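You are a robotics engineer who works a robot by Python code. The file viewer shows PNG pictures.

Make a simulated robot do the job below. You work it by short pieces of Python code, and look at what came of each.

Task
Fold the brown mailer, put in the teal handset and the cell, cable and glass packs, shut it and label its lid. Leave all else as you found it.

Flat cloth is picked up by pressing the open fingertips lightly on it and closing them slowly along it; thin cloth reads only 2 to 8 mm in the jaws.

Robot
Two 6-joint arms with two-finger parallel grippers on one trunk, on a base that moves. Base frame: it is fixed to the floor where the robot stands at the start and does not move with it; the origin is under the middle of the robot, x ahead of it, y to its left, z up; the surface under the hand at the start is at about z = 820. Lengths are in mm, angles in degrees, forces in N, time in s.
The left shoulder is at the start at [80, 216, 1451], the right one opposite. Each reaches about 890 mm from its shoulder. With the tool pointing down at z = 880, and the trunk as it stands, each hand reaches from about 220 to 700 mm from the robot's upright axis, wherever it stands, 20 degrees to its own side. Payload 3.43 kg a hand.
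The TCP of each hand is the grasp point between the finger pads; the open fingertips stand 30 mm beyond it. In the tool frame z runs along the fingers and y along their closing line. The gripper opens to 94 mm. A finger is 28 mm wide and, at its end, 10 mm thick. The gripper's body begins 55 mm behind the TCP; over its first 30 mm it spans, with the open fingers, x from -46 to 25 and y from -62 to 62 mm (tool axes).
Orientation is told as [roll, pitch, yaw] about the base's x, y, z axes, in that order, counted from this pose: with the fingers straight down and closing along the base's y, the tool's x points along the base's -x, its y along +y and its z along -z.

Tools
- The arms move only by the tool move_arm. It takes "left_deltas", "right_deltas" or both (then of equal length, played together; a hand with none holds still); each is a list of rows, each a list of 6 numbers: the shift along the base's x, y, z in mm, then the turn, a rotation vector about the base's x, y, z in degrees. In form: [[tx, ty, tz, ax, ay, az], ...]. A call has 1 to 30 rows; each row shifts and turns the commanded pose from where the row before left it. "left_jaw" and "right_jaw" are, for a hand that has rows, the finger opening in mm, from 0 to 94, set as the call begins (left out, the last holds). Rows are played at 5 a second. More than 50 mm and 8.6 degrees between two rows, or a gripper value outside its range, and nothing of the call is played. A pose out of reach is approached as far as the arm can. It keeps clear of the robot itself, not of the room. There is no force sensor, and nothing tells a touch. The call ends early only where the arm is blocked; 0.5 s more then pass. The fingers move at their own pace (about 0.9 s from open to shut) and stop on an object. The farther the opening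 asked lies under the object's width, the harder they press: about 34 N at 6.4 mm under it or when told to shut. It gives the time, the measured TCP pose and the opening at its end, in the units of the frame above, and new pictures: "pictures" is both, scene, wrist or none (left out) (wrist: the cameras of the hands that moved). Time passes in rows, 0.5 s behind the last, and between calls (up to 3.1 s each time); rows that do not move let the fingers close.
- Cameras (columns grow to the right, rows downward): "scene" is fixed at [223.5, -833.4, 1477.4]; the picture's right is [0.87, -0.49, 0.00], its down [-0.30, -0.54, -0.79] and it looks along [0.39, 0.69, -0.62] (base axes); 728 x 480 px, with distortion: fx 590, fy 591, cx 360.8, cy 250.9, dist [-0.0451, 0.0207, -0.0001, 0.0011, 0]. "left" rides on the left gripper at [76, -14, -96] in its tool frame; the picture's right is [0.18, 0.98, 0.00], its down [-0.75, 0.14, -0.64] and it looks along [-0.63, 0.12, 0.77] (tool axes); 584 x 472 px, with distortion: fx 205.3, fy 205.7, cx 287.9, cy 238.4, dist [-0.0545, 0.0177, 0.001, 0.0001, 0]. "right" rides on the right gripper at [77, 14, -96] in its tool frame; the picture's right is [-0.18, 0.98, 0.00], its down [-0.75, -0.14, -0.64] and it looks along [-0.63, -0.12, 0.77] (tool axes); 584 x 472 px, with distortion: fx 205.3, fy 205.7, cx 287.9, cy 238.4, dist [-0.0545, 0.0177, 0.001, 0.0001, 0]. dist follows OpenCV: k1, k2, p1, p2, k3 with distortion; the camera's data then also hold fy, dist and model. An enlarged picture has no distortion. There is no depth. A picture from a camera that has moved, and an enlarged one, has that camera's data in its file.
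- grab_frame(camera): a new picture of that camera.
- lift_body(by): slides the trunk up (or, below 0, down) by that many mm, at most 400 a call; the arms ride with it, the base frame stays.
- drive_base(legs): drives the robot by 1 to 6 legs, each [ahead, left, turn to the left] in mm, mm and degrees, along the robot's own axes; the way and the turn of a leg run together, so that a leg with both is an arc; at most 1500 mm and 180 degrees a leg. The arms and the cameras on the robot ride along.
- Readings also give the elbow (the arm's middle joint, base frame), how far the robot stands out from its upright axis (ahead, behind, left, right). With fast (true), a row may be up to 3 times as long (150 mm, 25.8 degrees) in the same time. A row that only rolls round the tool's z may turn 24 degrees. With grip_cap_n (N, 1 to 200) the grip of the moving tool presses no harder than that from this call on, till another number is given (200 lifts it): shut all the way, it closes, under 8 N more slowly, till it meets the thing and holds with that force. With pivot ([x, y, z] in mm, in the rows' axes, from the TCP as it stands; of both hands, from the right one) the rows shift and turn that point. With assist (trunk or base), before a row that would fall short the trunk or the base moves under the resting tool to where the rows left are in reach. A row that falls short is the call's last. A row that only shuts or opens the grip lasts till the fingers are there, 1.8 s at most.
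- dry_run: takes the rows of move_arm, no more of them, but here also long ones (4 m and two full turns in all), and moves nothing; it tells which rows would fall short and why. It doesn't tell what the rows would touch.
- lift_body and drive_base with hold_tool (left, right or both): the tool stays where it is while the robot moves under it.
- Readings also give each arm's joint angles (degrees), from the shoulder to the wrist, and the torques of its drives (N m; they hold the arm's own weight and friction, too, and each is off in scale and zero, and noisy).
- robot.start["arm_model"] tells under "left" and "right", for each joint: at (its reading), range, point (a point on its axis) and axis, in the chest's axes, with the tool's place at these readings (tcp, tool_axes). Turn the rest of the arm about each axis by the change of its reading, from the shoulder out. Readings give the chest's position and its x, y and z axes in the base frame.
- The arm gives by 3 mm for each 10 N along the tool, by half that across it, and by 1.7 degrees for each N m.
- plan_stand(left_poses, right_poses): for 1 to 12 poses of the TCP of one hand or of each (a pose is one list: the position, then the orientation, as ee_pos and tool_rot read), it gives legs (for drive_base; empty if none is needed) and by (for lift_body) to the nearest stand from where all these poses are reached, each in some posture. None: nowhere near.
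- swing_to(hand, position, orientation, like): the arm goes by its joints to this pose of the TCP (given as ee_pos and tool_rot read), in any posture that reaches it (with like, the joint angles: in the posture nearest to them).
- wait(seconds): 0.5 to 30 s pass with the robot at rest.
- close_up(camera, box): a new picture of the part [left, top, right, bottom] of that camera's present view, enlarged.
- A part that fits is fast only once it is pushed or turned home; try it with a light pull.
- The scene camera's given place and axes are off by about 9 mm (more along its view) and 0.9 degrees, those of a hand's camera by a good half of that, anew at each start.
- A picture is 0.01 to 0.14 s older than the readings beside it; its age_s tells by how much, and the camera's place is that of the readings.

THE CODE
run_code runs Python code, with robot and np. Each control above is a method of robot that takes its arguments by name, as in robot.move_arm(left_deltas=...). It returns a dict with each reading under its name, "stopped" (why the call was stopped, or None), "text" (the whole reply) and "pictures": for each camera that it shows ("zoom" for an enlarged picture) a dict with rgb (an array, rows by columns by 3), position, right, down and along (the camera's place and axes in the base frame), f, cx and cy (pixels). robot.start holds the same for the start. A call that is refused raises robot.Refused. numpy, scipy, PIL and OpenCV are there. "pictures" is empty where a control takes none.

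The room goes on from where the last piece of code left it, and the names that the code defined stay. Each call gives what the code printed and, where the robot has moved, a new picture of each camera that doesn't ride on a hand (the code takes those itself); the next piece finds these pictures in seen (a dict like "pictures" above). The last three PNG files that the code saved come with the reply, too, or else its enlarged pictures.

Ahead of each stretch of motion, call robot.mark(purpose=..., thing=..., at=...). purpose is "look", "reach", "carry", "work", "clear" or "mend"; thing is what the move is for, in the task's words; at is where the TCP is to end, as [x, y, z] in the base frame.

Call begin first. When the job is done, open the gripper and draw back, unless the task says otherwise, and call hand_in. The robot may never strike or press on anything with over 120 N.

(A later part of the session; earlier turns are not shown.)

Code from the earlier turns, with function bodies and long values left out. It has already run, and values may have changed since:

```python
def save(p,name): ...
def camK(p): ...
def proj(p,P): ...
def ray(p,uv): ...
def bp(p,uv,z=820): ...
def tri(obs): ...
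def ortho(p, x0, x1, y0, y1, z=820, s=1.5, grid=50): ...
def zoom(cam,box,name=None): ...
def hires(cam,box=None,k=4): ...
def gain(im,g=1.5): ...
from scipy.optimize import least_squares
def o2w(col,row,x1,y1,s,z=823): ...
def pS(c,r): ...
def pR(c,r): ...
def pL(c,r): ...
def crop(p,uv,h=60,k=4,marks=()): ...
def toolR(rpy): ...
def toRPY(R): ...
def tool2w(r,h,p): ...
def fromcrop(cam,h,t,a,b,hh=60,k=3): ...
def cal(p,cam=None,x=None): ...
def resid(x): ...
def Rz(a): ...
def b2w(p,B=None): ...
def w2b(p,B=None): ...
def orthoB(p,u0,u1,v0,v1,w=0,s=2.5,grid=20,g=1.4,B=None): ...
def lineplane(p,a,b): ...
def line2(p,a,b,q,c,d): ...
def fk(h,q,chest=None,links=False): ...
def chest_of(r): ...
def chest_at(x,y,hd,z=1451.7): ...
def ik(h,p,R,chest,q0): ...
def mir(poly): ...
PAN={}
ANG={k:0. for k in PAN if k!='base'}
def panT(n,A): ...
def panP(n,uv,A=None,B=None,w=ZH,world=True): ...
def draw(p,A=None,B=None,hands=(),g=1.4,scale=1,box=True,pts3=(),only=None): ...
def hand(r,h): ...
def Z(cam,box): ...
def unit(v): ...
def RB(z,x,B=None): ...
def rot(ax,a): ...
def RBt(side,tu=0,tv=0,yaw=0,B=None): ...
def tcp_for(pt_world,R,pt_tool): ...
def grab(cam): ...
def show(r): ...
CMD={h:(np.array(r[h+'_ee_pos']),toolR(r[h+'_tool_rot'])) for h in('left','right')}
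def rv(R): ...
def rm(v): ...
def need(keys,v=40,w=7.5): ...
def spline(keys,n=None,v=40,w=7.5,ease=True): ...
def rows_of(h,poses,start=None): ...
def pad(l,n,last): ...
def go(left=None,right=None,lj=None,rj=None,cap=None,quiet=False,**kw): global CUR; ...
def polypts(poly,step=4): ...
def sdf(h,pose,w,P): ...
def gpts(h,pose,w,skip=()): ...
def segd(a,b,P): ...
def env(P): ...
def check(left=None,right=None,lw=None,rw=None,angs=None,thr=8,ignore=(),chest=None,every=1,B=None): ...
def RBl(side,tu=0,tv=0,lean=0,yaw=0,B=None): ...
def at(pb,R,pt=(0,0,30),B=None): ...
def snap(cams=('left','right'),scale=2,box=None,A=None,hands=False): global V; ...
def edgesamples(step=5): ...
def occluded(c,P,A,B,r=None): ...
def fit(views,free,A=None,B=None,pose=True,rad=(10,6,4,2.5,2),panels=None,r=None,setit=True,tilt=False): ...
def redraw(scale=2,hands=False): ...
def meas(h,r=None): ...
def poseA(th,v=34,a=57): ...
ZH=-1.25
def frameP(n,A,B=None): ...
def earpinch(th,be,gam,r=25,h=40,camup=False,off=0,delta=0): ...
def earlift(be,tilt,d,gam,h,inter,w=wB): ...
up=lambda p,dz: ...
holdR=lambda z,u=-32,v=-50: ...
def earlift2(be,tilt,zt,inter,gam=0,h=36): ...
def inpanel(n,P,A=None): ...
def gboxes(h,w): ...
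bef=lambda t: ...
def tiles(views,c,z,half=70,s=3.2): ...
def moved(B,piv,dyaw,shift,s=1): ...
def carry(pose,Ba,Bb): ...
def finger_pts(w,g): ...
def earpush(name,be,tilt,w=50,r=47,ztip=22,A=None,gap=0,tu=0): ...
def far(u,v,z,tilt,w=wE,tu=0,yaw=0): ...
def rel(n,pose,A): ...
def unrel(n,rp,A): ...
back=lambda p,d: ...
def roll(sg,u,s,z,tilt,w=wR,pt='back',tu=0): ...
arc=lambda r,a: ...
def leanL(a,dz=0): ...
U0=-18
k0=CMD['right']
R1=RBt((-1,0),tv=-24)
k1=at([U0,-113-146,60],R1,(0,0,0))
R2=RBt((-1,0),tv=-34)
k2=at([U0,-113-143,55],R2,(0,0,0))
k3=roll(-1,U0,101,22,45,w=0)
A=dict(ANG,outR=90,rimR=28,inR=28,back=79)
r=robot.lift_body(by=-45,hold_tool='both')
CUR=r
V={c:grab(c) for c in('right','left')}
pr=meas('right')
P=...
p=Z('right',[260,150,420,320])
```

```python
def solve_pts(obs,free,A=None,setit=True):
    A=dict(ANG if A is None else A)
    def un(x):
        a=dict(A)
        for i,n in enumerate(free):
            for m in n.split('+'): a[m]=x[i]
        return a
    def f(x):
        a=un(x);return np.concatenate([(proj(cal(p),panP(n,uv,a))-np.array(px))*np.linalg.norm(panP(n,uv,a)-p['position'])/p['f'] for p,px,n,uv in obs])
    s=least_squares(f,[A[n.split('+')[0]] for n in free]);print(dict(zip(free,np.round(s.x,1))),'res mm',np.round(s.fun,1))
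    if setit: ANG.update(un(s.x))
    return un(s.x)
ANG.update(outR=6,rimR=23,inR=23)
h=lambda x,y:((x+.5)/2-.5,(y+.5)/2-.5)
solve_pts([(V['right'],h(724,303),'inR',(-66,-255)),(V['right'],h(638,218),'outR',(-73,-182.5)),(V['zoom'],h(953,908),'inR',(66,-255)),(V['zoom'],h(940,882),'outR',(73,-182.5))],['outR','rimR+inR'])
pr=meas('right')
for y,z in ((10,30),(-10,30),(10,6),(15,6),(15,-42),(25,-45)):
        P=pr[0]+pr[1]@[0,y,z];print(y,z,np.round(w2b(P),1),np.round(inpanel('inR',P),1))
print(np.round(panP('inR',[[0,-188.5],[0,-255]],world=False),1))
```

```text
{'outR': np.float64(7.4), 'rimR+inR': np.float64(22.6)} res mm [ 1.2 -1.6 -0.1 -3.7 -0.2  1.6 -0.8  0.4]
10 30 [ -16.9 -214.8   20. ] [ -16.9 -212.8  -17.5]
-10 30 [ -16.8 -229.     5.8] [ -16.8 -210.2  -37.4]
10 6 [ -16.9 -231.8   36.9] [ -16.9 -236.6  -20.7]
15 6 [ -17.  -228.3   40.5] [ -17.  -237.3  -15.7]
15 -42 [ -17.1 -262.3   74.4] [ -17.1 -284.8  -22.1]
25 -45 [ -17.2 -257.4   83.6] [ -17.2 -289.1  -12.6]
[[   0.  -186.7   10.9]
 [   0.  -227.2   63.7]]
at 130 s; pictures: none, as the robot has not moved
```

```python
def wingpt(sd,th,ph,a,w=-2.5):
    sg=1 if sd=='L' else -1
    A=dict(ANG);A.update({'out'+sd:th,'rim'+sd:ph/2,'in'+sd:ph/2})
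    p=panP('in'+sd,[0,sg*(188.5+a)],A,w=w,world=False)
    return abs(p[1])-113,p[2]-ZH,A
K=[(7.4,45,8,48),(15,52,8,48),(26,57,8.5,47),(38,60,9,46),(50,62,9.5,45),(62,63,10,44),(74,64,10,43),(84,64,10,42),(90,64,10,42)]
PS=[];AS=[]
for th,ph,a,t in K:
    s,z,A=wingpt('R',th,ph,a);print(th,round(s,1),round(z,1));PS.append(roll(-1,U0,s,z+.5,t,w=0));AS.append(A)
P1=spline([CMD['right'],roll(-1,U0,88,18.5,48,w=0),PS[0]],3)+PS[1:5]
check(right=P1,angs=[AS[0]]*3+AS[1:5],thr=5,ignore=('earBL','base','outL'))
robot.mark(purpose='work',thing='right side wall of the brown mailer',at=[float(x) for x in PS[4][0]])
go(right=P1)
V={c:grab(c) for c in('right',)}
V['zoom']=Z('scene',[200,230,460,460])
ANG.update(AS[4]);redraw()
```

```text
7.4 80.0 17.5
15 75.9 28.8
26 68.2 43.6
38 57.0 57.4
50 43.2 68.4
62 27.6 76.3
74 10.9 80.2
84 -3.2 80.9
90 -11.6 80.1
 0 |L J[  -9   17   78    4 -104   23] table 4.6 |R J[ 15  41  27  38 -96 -38]
 1 |L J[  -9   17   78    4 -104   23] table 4.6 |R J[ 15  41  26  40 -95 -38] inR:fin 4.8 table 4.6
 2 |L J[  -9   17   78    4 -104   23] table 4.6 |R J[ 14  40  28  40 -96 -37] inR:fin 0.9 table 4.4
 3 |L J[  -9   17   78    4 -104   23] table 4.6 |R J[  14   37   36   40 -100  -33] inR:tip 1.6
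 4 |L J[  -9   17   78    4 -104   23] table 4.6 |R J[  13   33   46   41 -103  -29] inR:tip 1.7
 5 |L J[  -9   17   78    4 -104   23] table 4.6 |R J[  11   30   54   41 -106  -24] inR:tip 1.9
 6 |L J[  -9   17   78    4 -104   23] table 4.6 |R J[  10   28   61   41 -107  -21] inR:tip 2.2
t 132.3 stopped None
  left [ 496.6 -174.   859.6] [-0.5, 8.2, -21.0] w 6.6 B [ 32.  115.5  37.3] err [ 2.  -0.3  3.3] rot 0.8 
     q [-8.8, 17.2, 0.0, 79.4, 3.7, -104.0, 22.8] tq [-0.12, 9.05, 1.25, 3.58, 0.02, -0.08, 0.12]
  right [ 357.6 -445.9  902.9] [44.6, -0.1, -17.4] w 0.0 B [ -19.7 -185.5   80.6] err [-1.9 -0.4 -1.2] rot 0.4 
     q [9.8, 27.6, 0.0, 61.0, 41.1, -107.4, -20.7] tq [-0.86, 17.92, -0.3, 5.74, 1.24, -0.03, 0.15]
  chest [-1.2, 0.4, 1397.2] [-1.5, -1.3, -34.4]
at 132 s; pictures: scene, o1.png, o2.png
```

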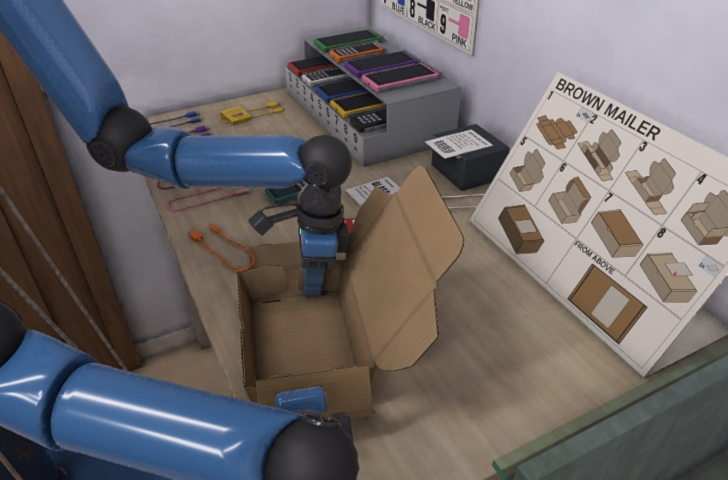

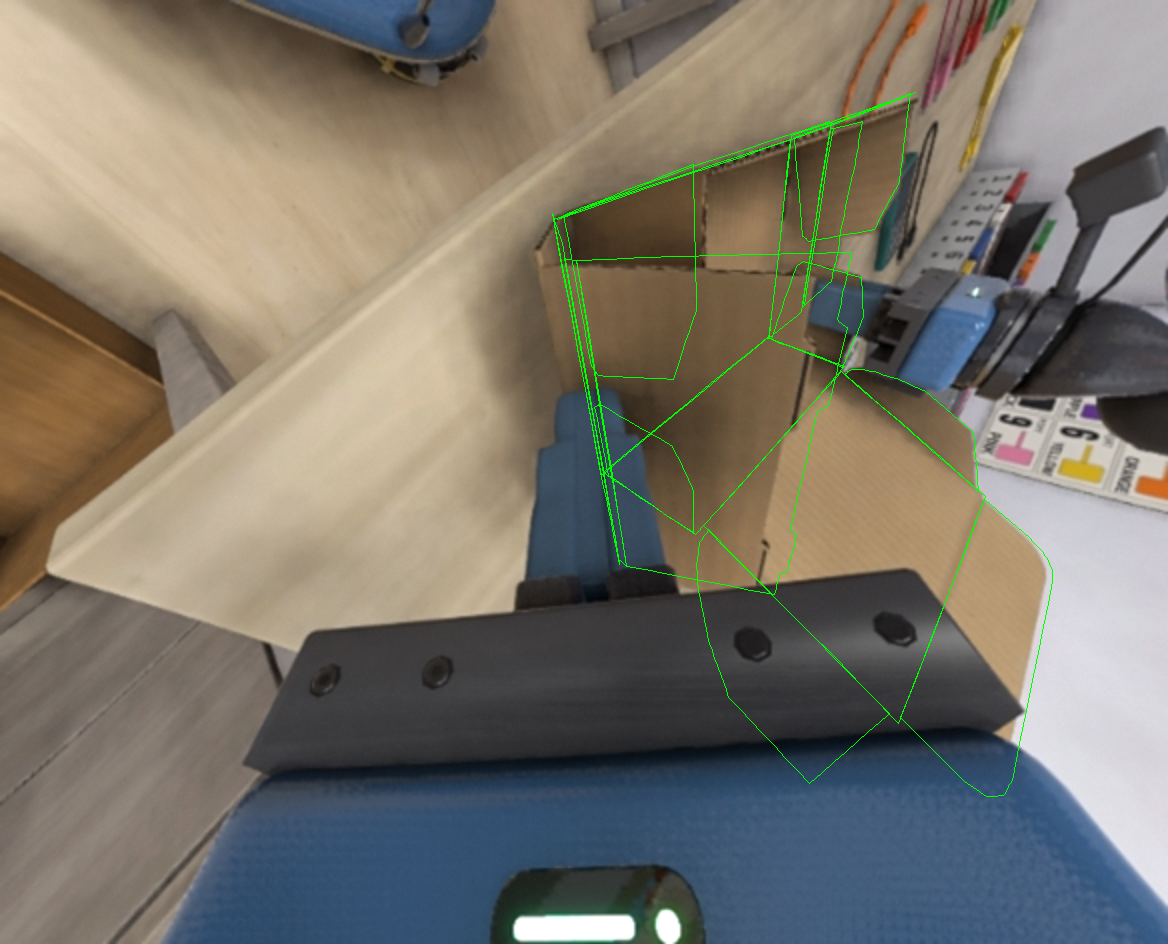

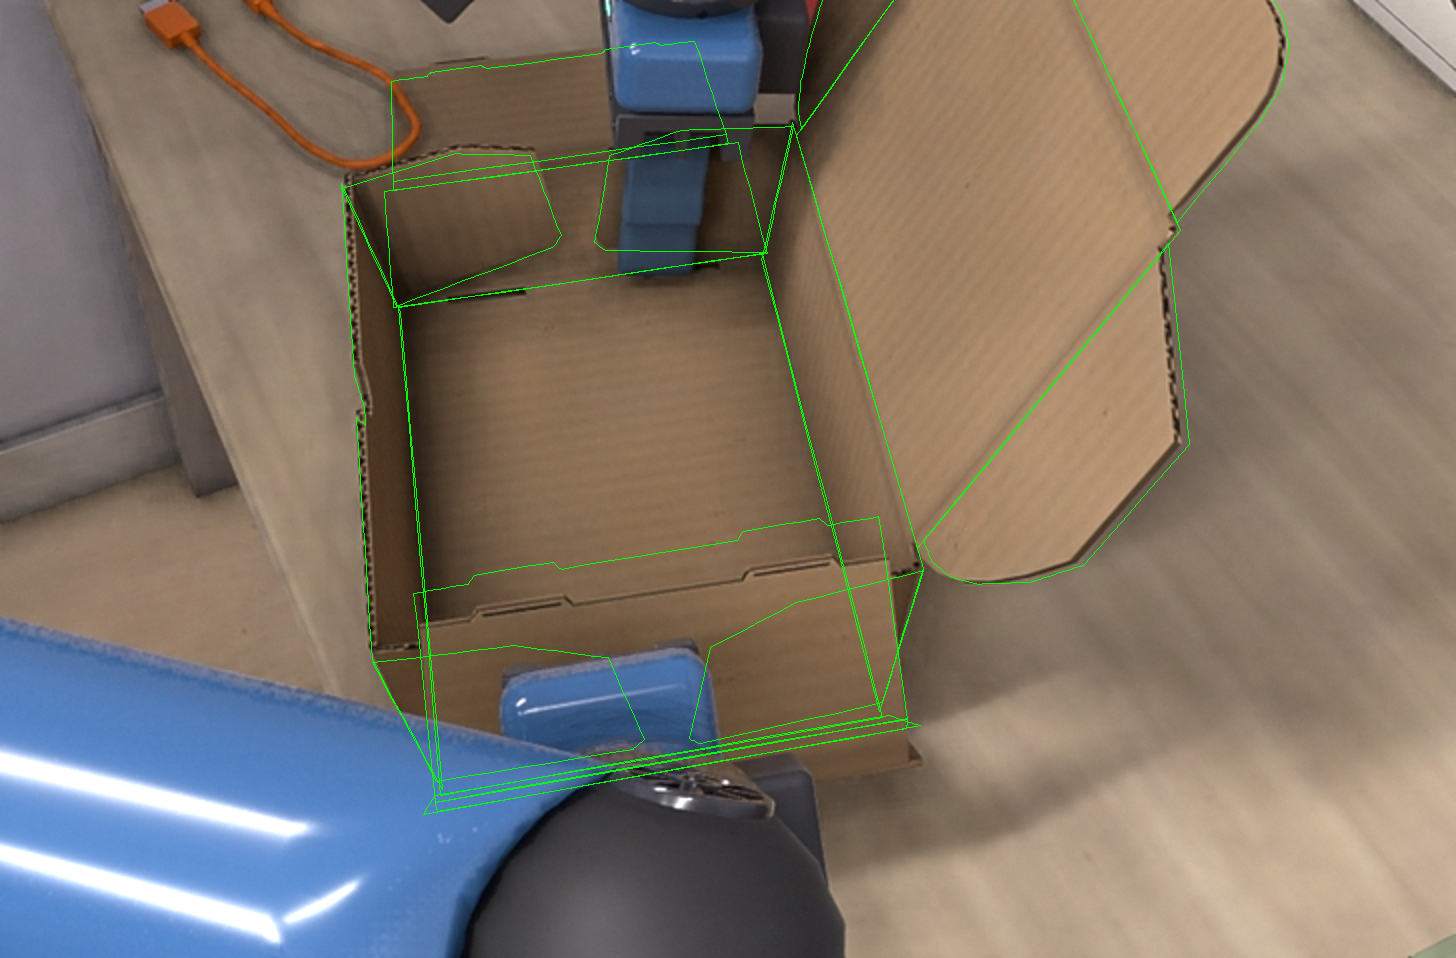

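```python
V['left']=grab('left')
pn=[n for n in PAN if n not in('outR','rimR','inR')]
ANG.update(outR=38,rimR=37,inR=37)
fit(list(V.values()),['earFL','front','back','lid'],panels=pn,rad=(6,3,2,2))
solve_pts([(V['right'],h(812,277),'inR',(-66,-255)),(V['right'],h(536,250),'outR',(-73,-182.5)),(V['zoom'],h(888,560),'inR',(66,-255)),(V['zoom'],h(421,625),'inR',(-66,-255)),(V['zoom'],h(921,763),'outR',(73,-182.5))],['outR','rimR','inR'])
def where(hn,pts,n):
    pr=meas(hn)
    for y,z in pts:
        P=pr[0]+pr[1]@[0,y,z];print(y,z,np.round(w2b(P),1),np.round(inpanel(n,P),1))
where('right',((10,30),(-10,30)),'inR')
redraw()
p=Z('right',[240,90,420,290]);save(gain(p['rgb'],1.5),'o3.png')
```

```text
fit c [ 431.1 -273.2  822.3] yaw -17.8 {'earFL': 82.5, 'front': 81.2, 'back': 78.1, 'lid': -21.5} med 0.39 1315
{'outR': np.float64(42.3), 'rimR': np.float64(61.0), 'inR': np.float64(-0.4)} res mm [ 0.7 -5.2 -1.  -3.5 -1.9  0.6 -3.2  3.7 -1.3 -1.8]
10 30 [ -17.3 -158.7   66.3] [ -17.3 -203.9   -0.4]
-10 30 [ -17.2 -172.9   52.2] [ -17.2 -187.1  -11.1]
at 132 s; pictures: o1.png, o2.png, o3.png
```

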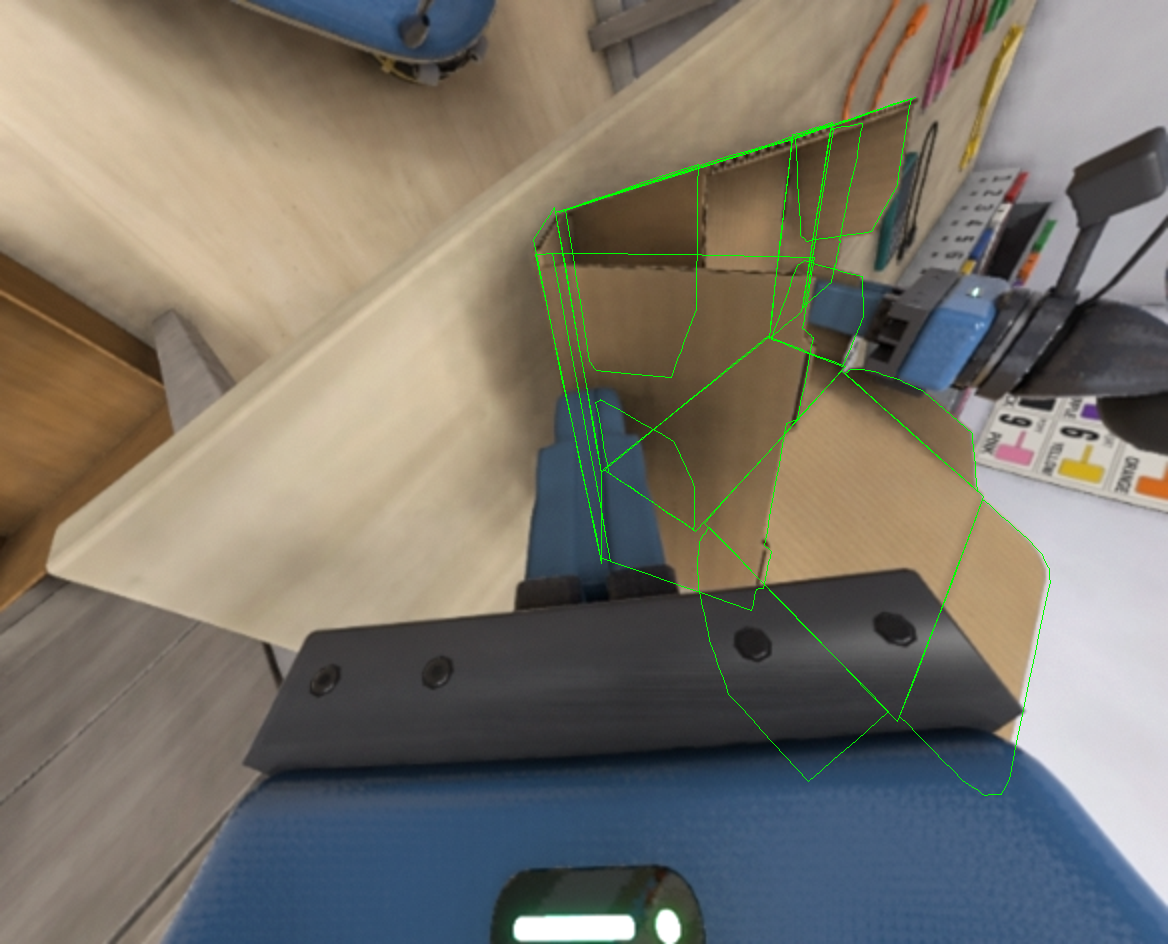

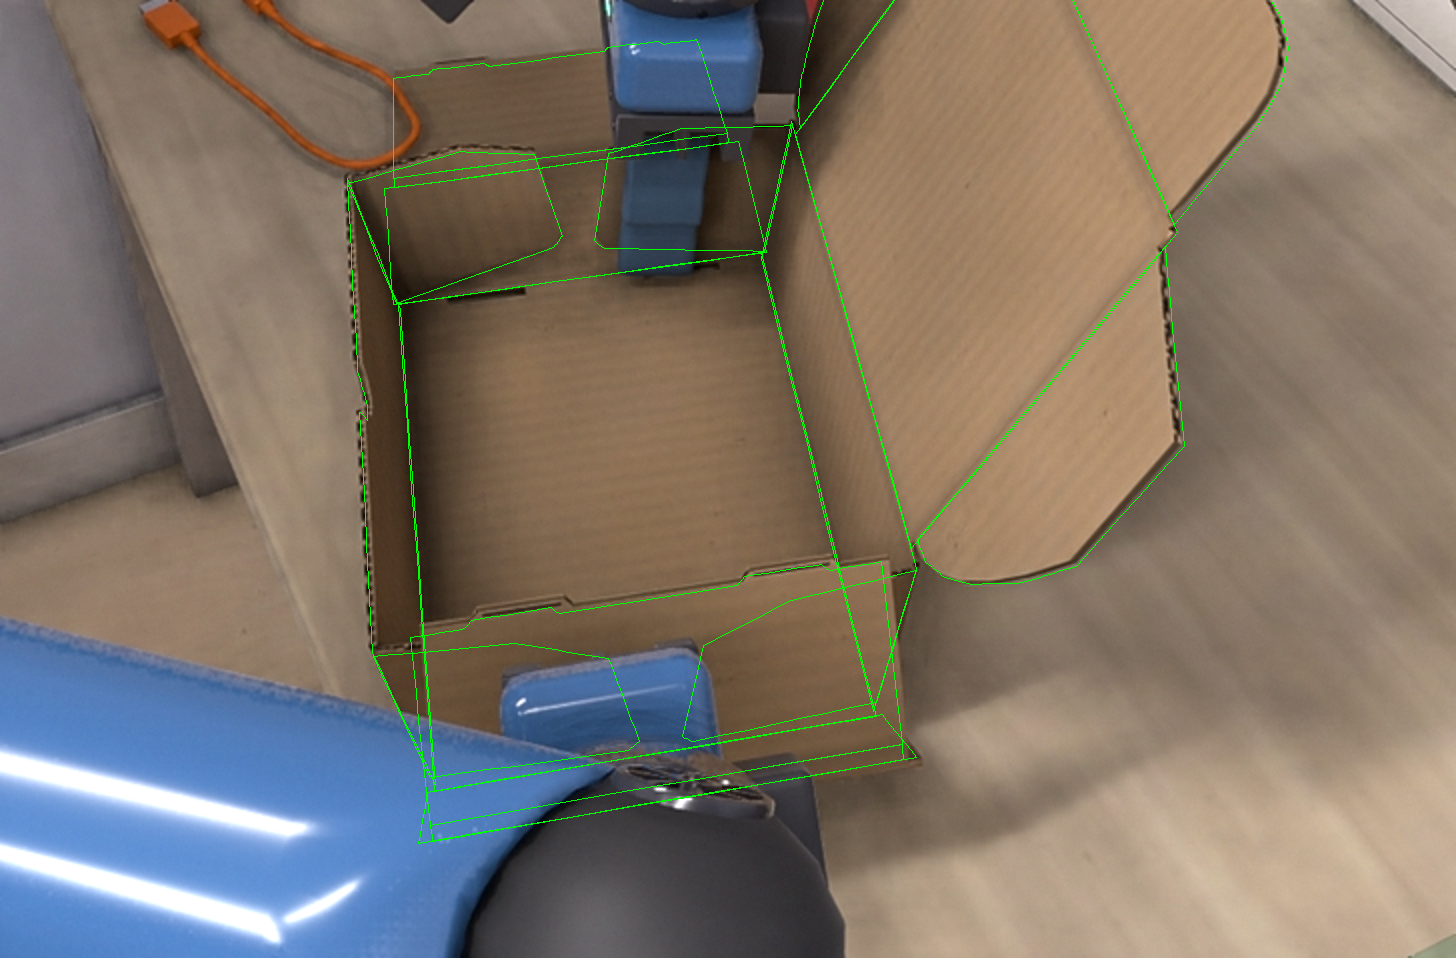

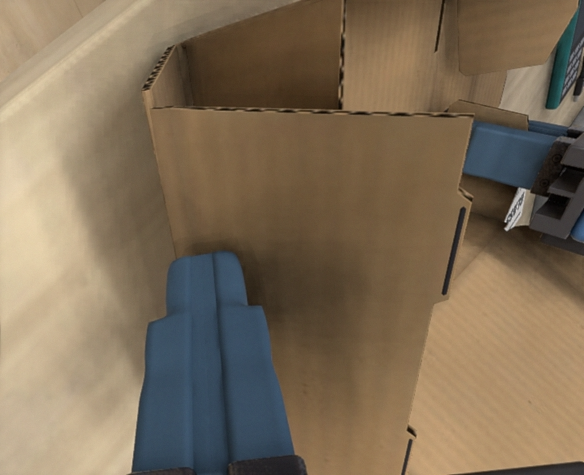

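```python
ANG.update(outR=42,rimR=31,inR=31)
PS=[roll(-1,U0,s,z,t,w=0) for s,z,t in((35,71.5,44.5),(24,76,44),(12,79,43),(0,81,42),(-8,82,42),(-10,82,42))]
AS=[dict(ANG,outR=t) for t in(54,64,74,83,89,90)]
check(right=PS,angs=AS,thr=6,ignore=('earBL','base','outL'))
robot.mark(purpose='work',thing='right side wall of the brown mailer',at=[float(x) for x in PS[-1][0]])
go(right=PS)
V={c:grab(c) for c in('right','left')}
V['zoom']=Z('scene',[200,230,460,460])
ANG.update(AS[-1]);redraw()
```

```text
0 |L J[  -9   17   78    4 -104   23] table 4.6 |R J[   9   26   64   42 -108  -19] rimR:tip 2.5 inR:tip -0.4
 1 |L J[  -9   17   78    4 -104   23] table 4.6 |R J[   8   25   67   42 -108  -16] outR:tip 5.4 rimR:tip 1.7 inR:tip 0.2
 2 |L J[  -9   17   78    4 -104   23] table 4.6 |R J[   6   24   70   41 -108  -14] outR:tip 4.3 rimR:tip 1.3 inR:tip 1.3
 3 |L J[  -9   17   78    4 -104   23] table 4.6 |R J[   4   23   72   41 -108  -12] outR:tip 3.6 rimR:tip 1.3 inR:tip 1.3
 4 |L J[  -9   17   78    4 -104   23] table 4.6 |R J[   4   22   73   41 -108  -11] earFR:tip 2.6 outR:tip 3.5 rimR:tip 1.8 inR:tip 1.8
 5 |L J[  -9   17   78    4 -104   23] table 4.6 |R J[   3   22   74   41 -107  -11] earFR:tip 1.5 outR:tip 2.9 rimR:tip 1.3 inR:tip 1.3
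t 133.9 stopped None
  left [ 496.6 -174.   859.6] [-0.4, 8.2, -21.0] w 6.6 B [ 32.1 114.5  37.3] err [ 2.  -0.3  3.3] rot 0.8 
     q [-8.8, 17.3, 0.0, 79.3, 3.7, -104.0, 22.8] tq [-0.36, 9.42, 1.41, 3.04, -0.03, -0.32, 0.1]
  right [ 372.1 -392.8  918.9] [42.1, 0.0, -17.9] w 0.0 B [ -19.6 -131.9   96.6] err [-1.9 -0.8  0.2] rot 0.1 
     q [3.6, 22.0, 0.0, 74.0, 41.4, -107.8, -11.0] tq [-1.65, 12.61, -0.02, 4.23, 0.33, 0.62, 0.12]
  chest [-1.0, 0.7, 1397.2] [-1.5, -1.2, -34.4]
at 134 s; pictures: scene, o1.png, o2.png, o3.png
```

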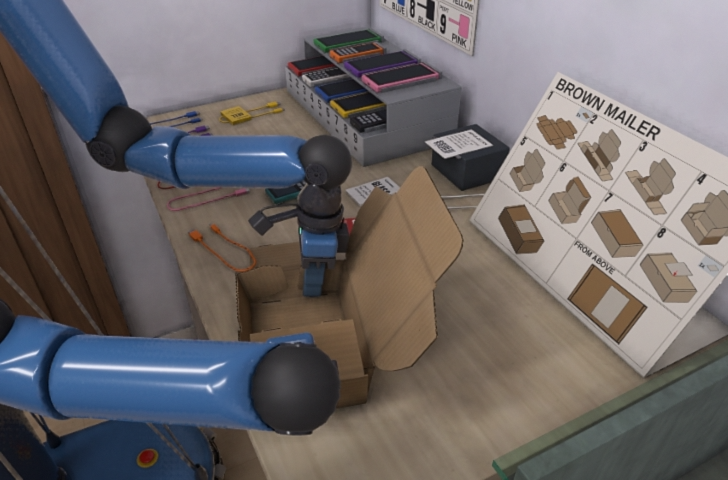

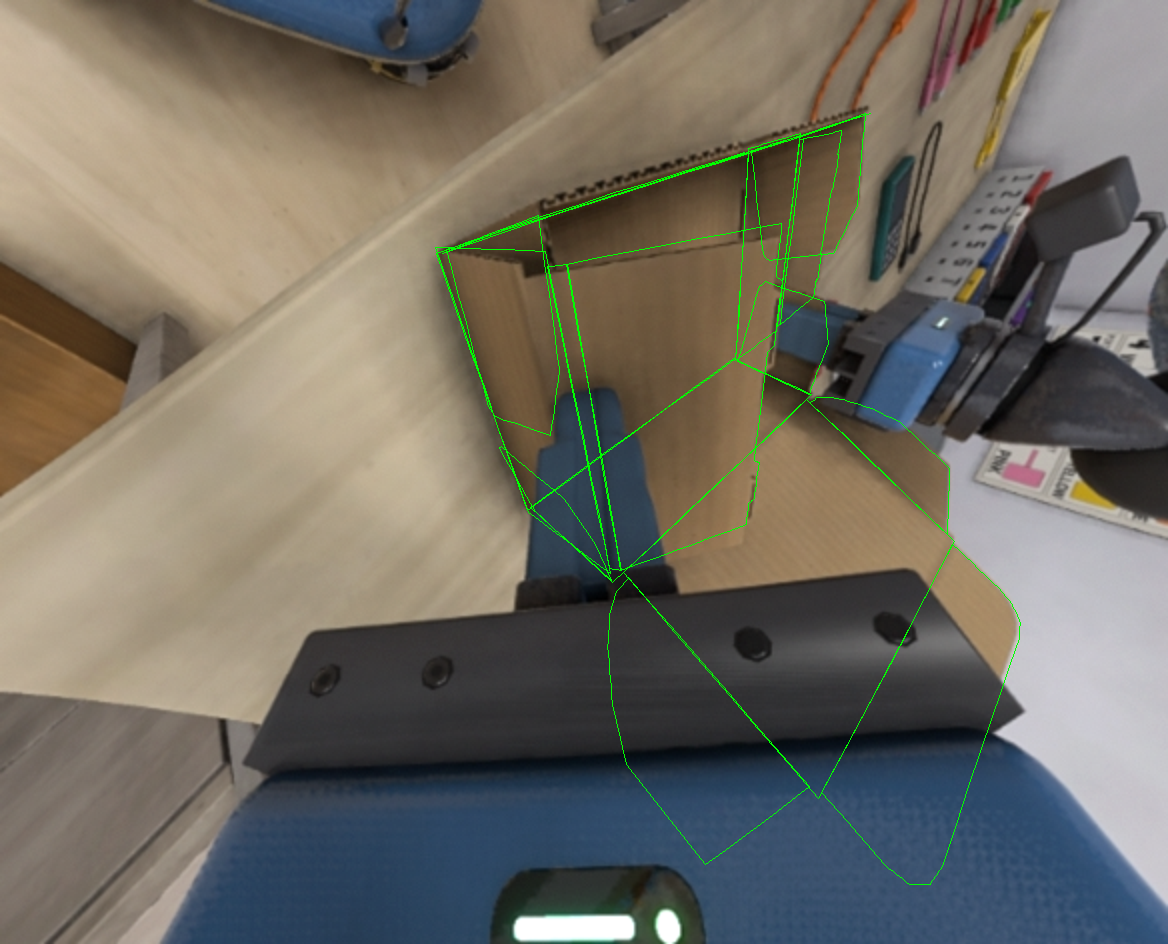

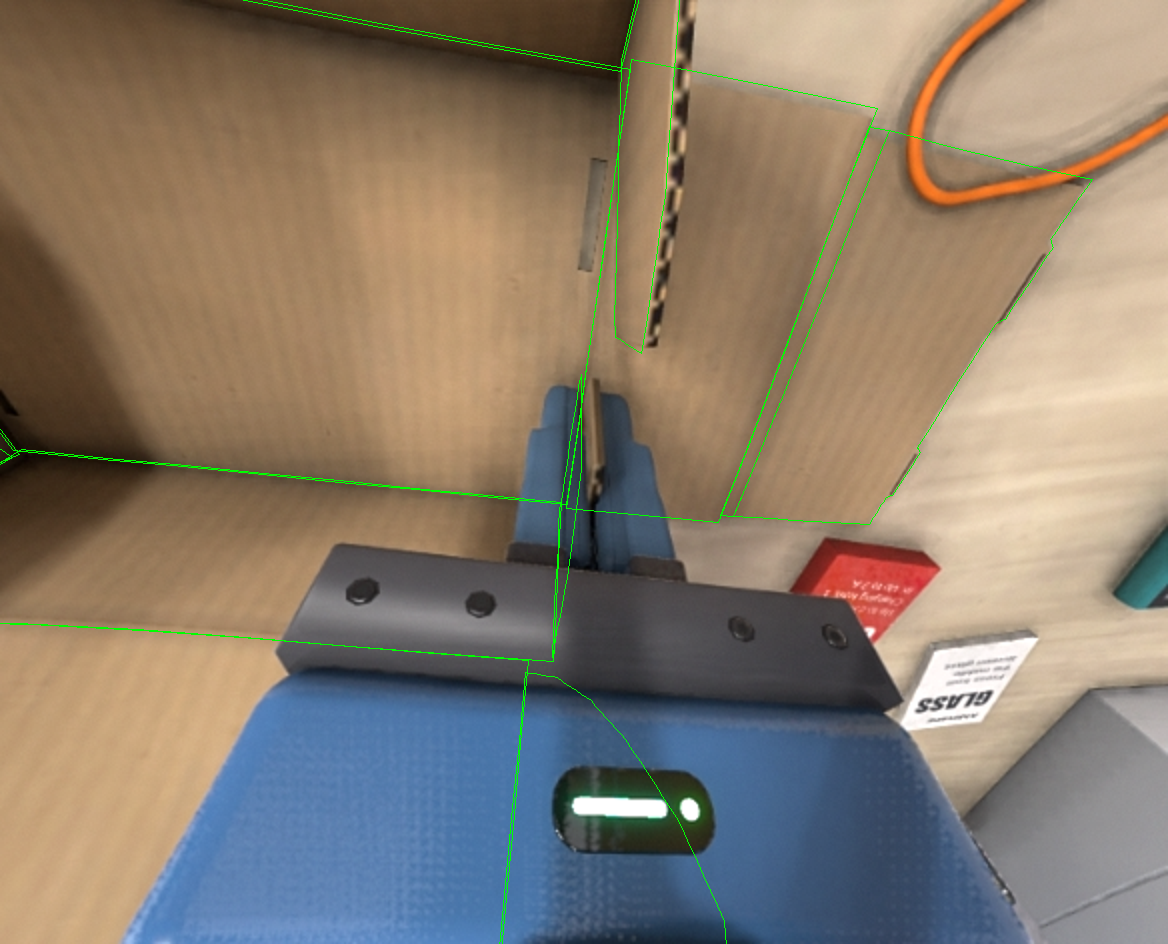

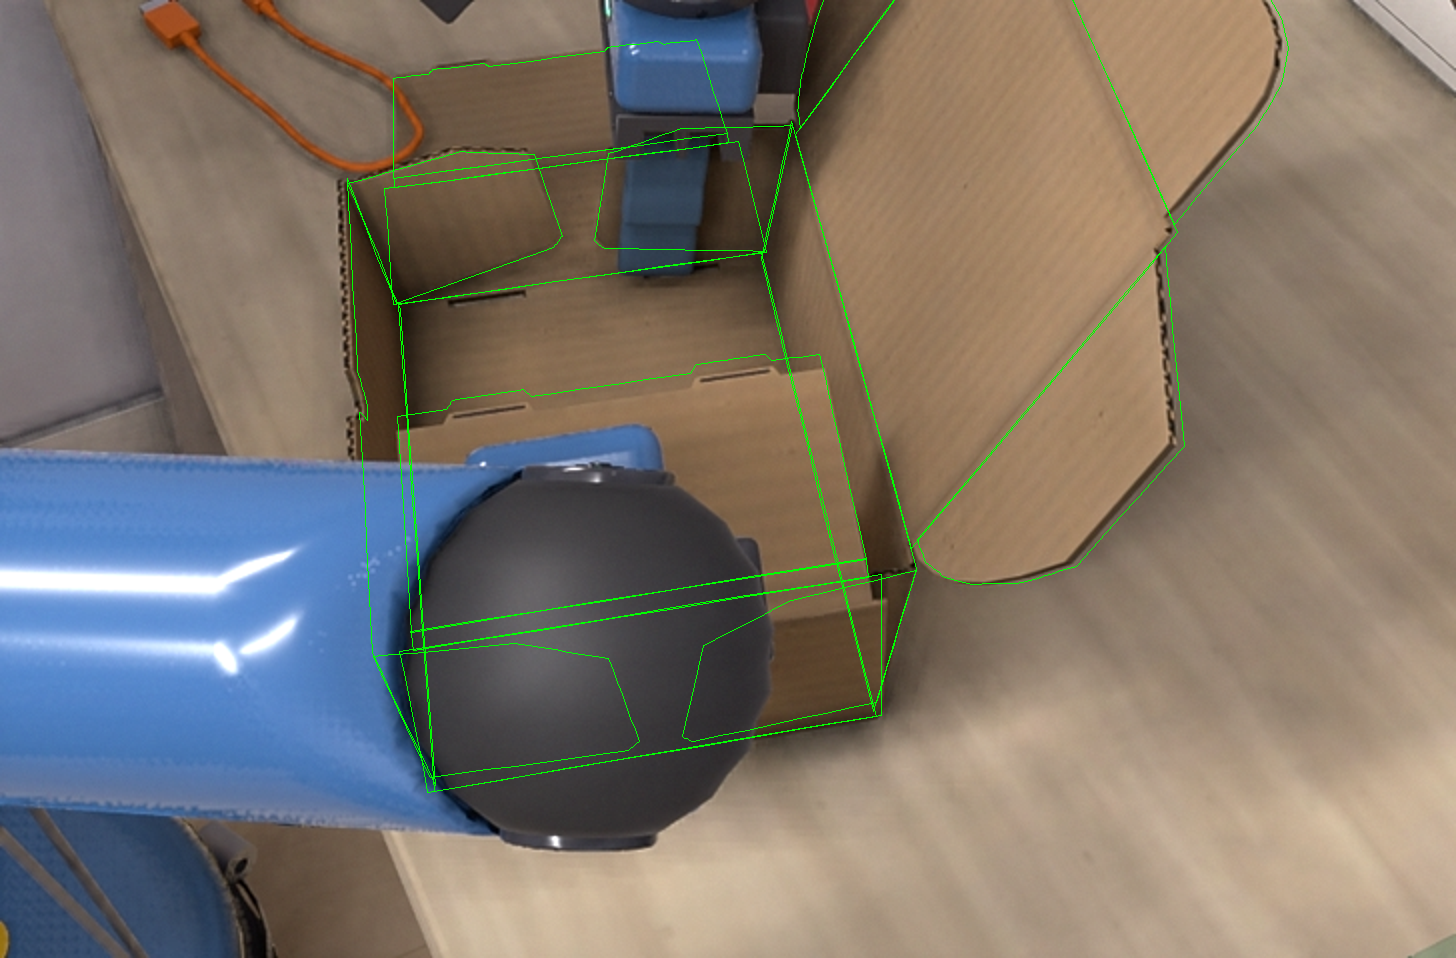

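```python
ANG.update(outR=82,rimR=36,inR=36,front=77,earFR=86,earBR=85)
fit(list(V.values()),['earFL','front','back','lid','outR','rimR+inR'],rad=(4,3,2,2))
where('right',((10,30),(0,30),(-10,30)),'inR')
redraw()
p=Z('right',[200,90,420,290]);save(gain(p['rgb'],1.5),'o2.png')
```

```text
fit c [ 430.7 -273.5  822.3] yaw -18.0 {'earFL': 82.7, 'front': 78.1, 'back': 78.7, 'lid': -22.0, 'outR': 81.5, 'rimR+inR': 31.3} med 0.37 1306
10 30 [ -18.9 -104.    81. ] [ -18.9 -207.     2.2]
0 30 [ -18.9 -111.4   74.3] [ -18.9 -197.     3.3]
-10 30 [ -18.9 -118.9   67.6] [ -18.9 -187.1    4.4]
at 134 s; pictures: o1.png, o3.png, o2.png
```

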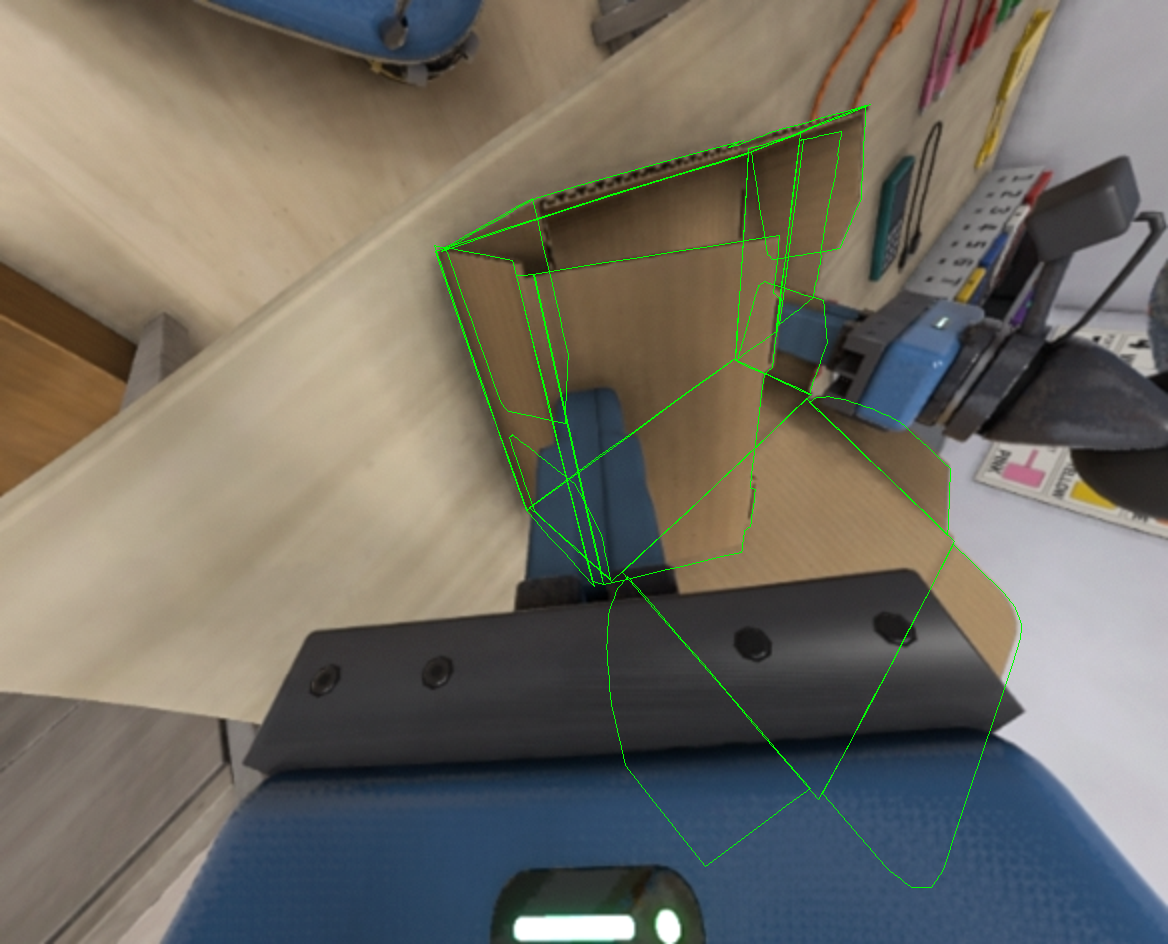

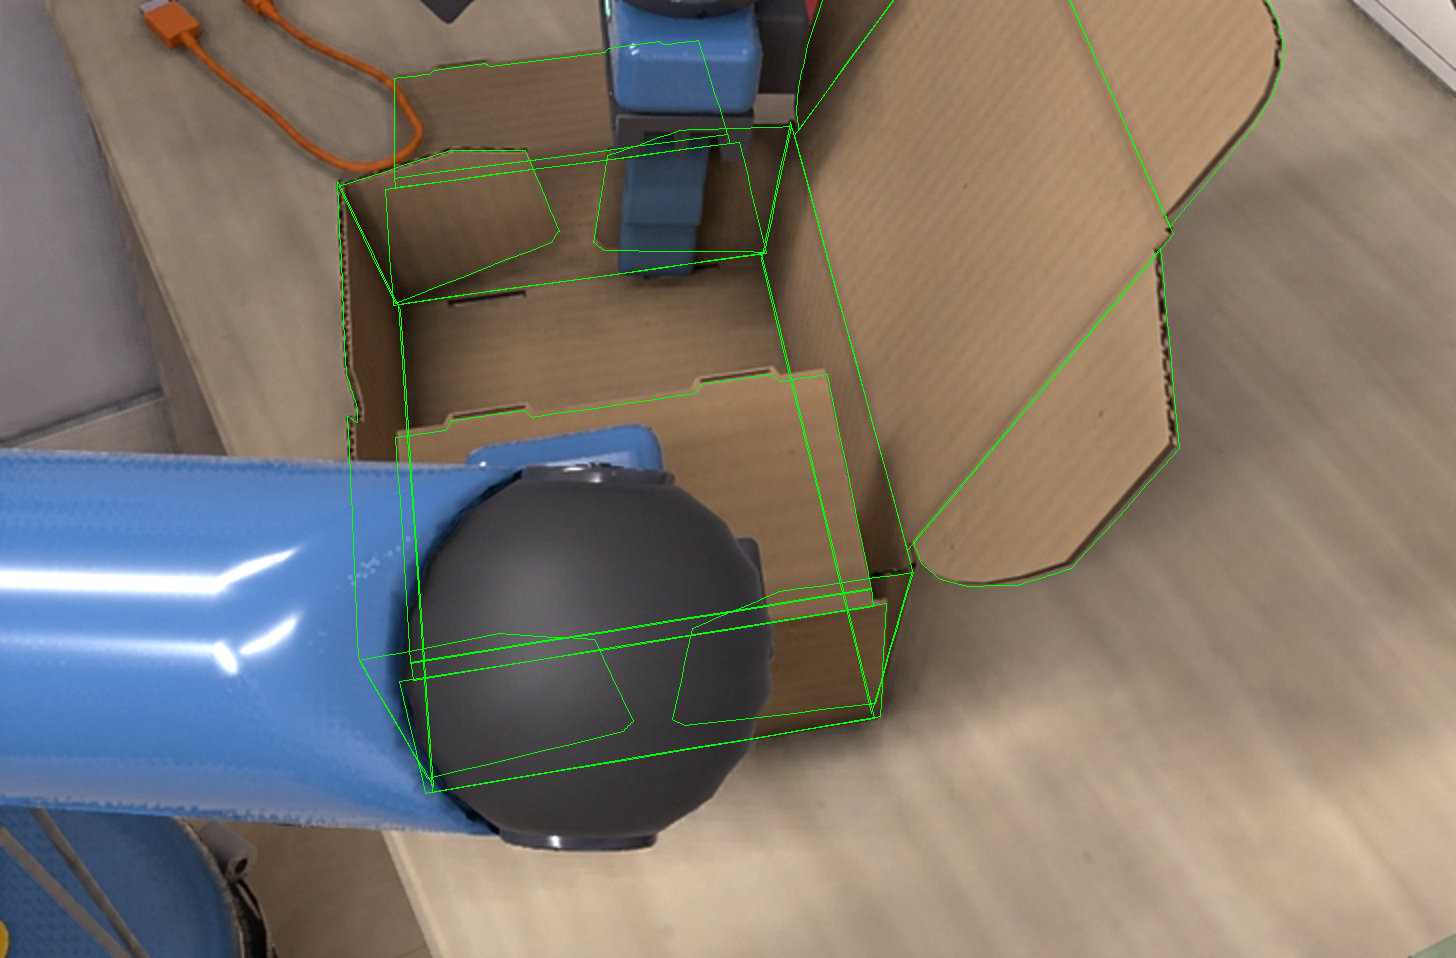

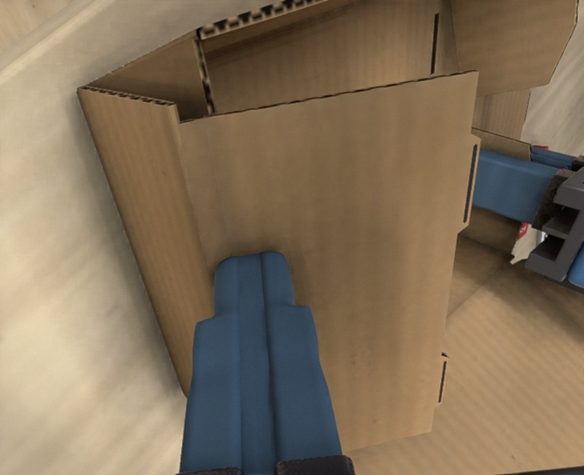

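```python
p=Z('right',[240,150,380,310]);save(draw(cal(p),hands=[hand(CUR,'right')],scale=2,g=1.5),'o1.png')
p=Z('left',[220,150,380,310]);save(draw(cal(p),hands=[hand(CUR,'left')],scale=2,g=1.5),'o2.png')
p=Z('right',[370,60,584,260]);save(draw(cal(p),hands=[hand(CUR,'left')],scale=2,g=1.5),'o3.png')
```

```text
at 134 s; pictures: o1.png, o2.png, o3.png
```

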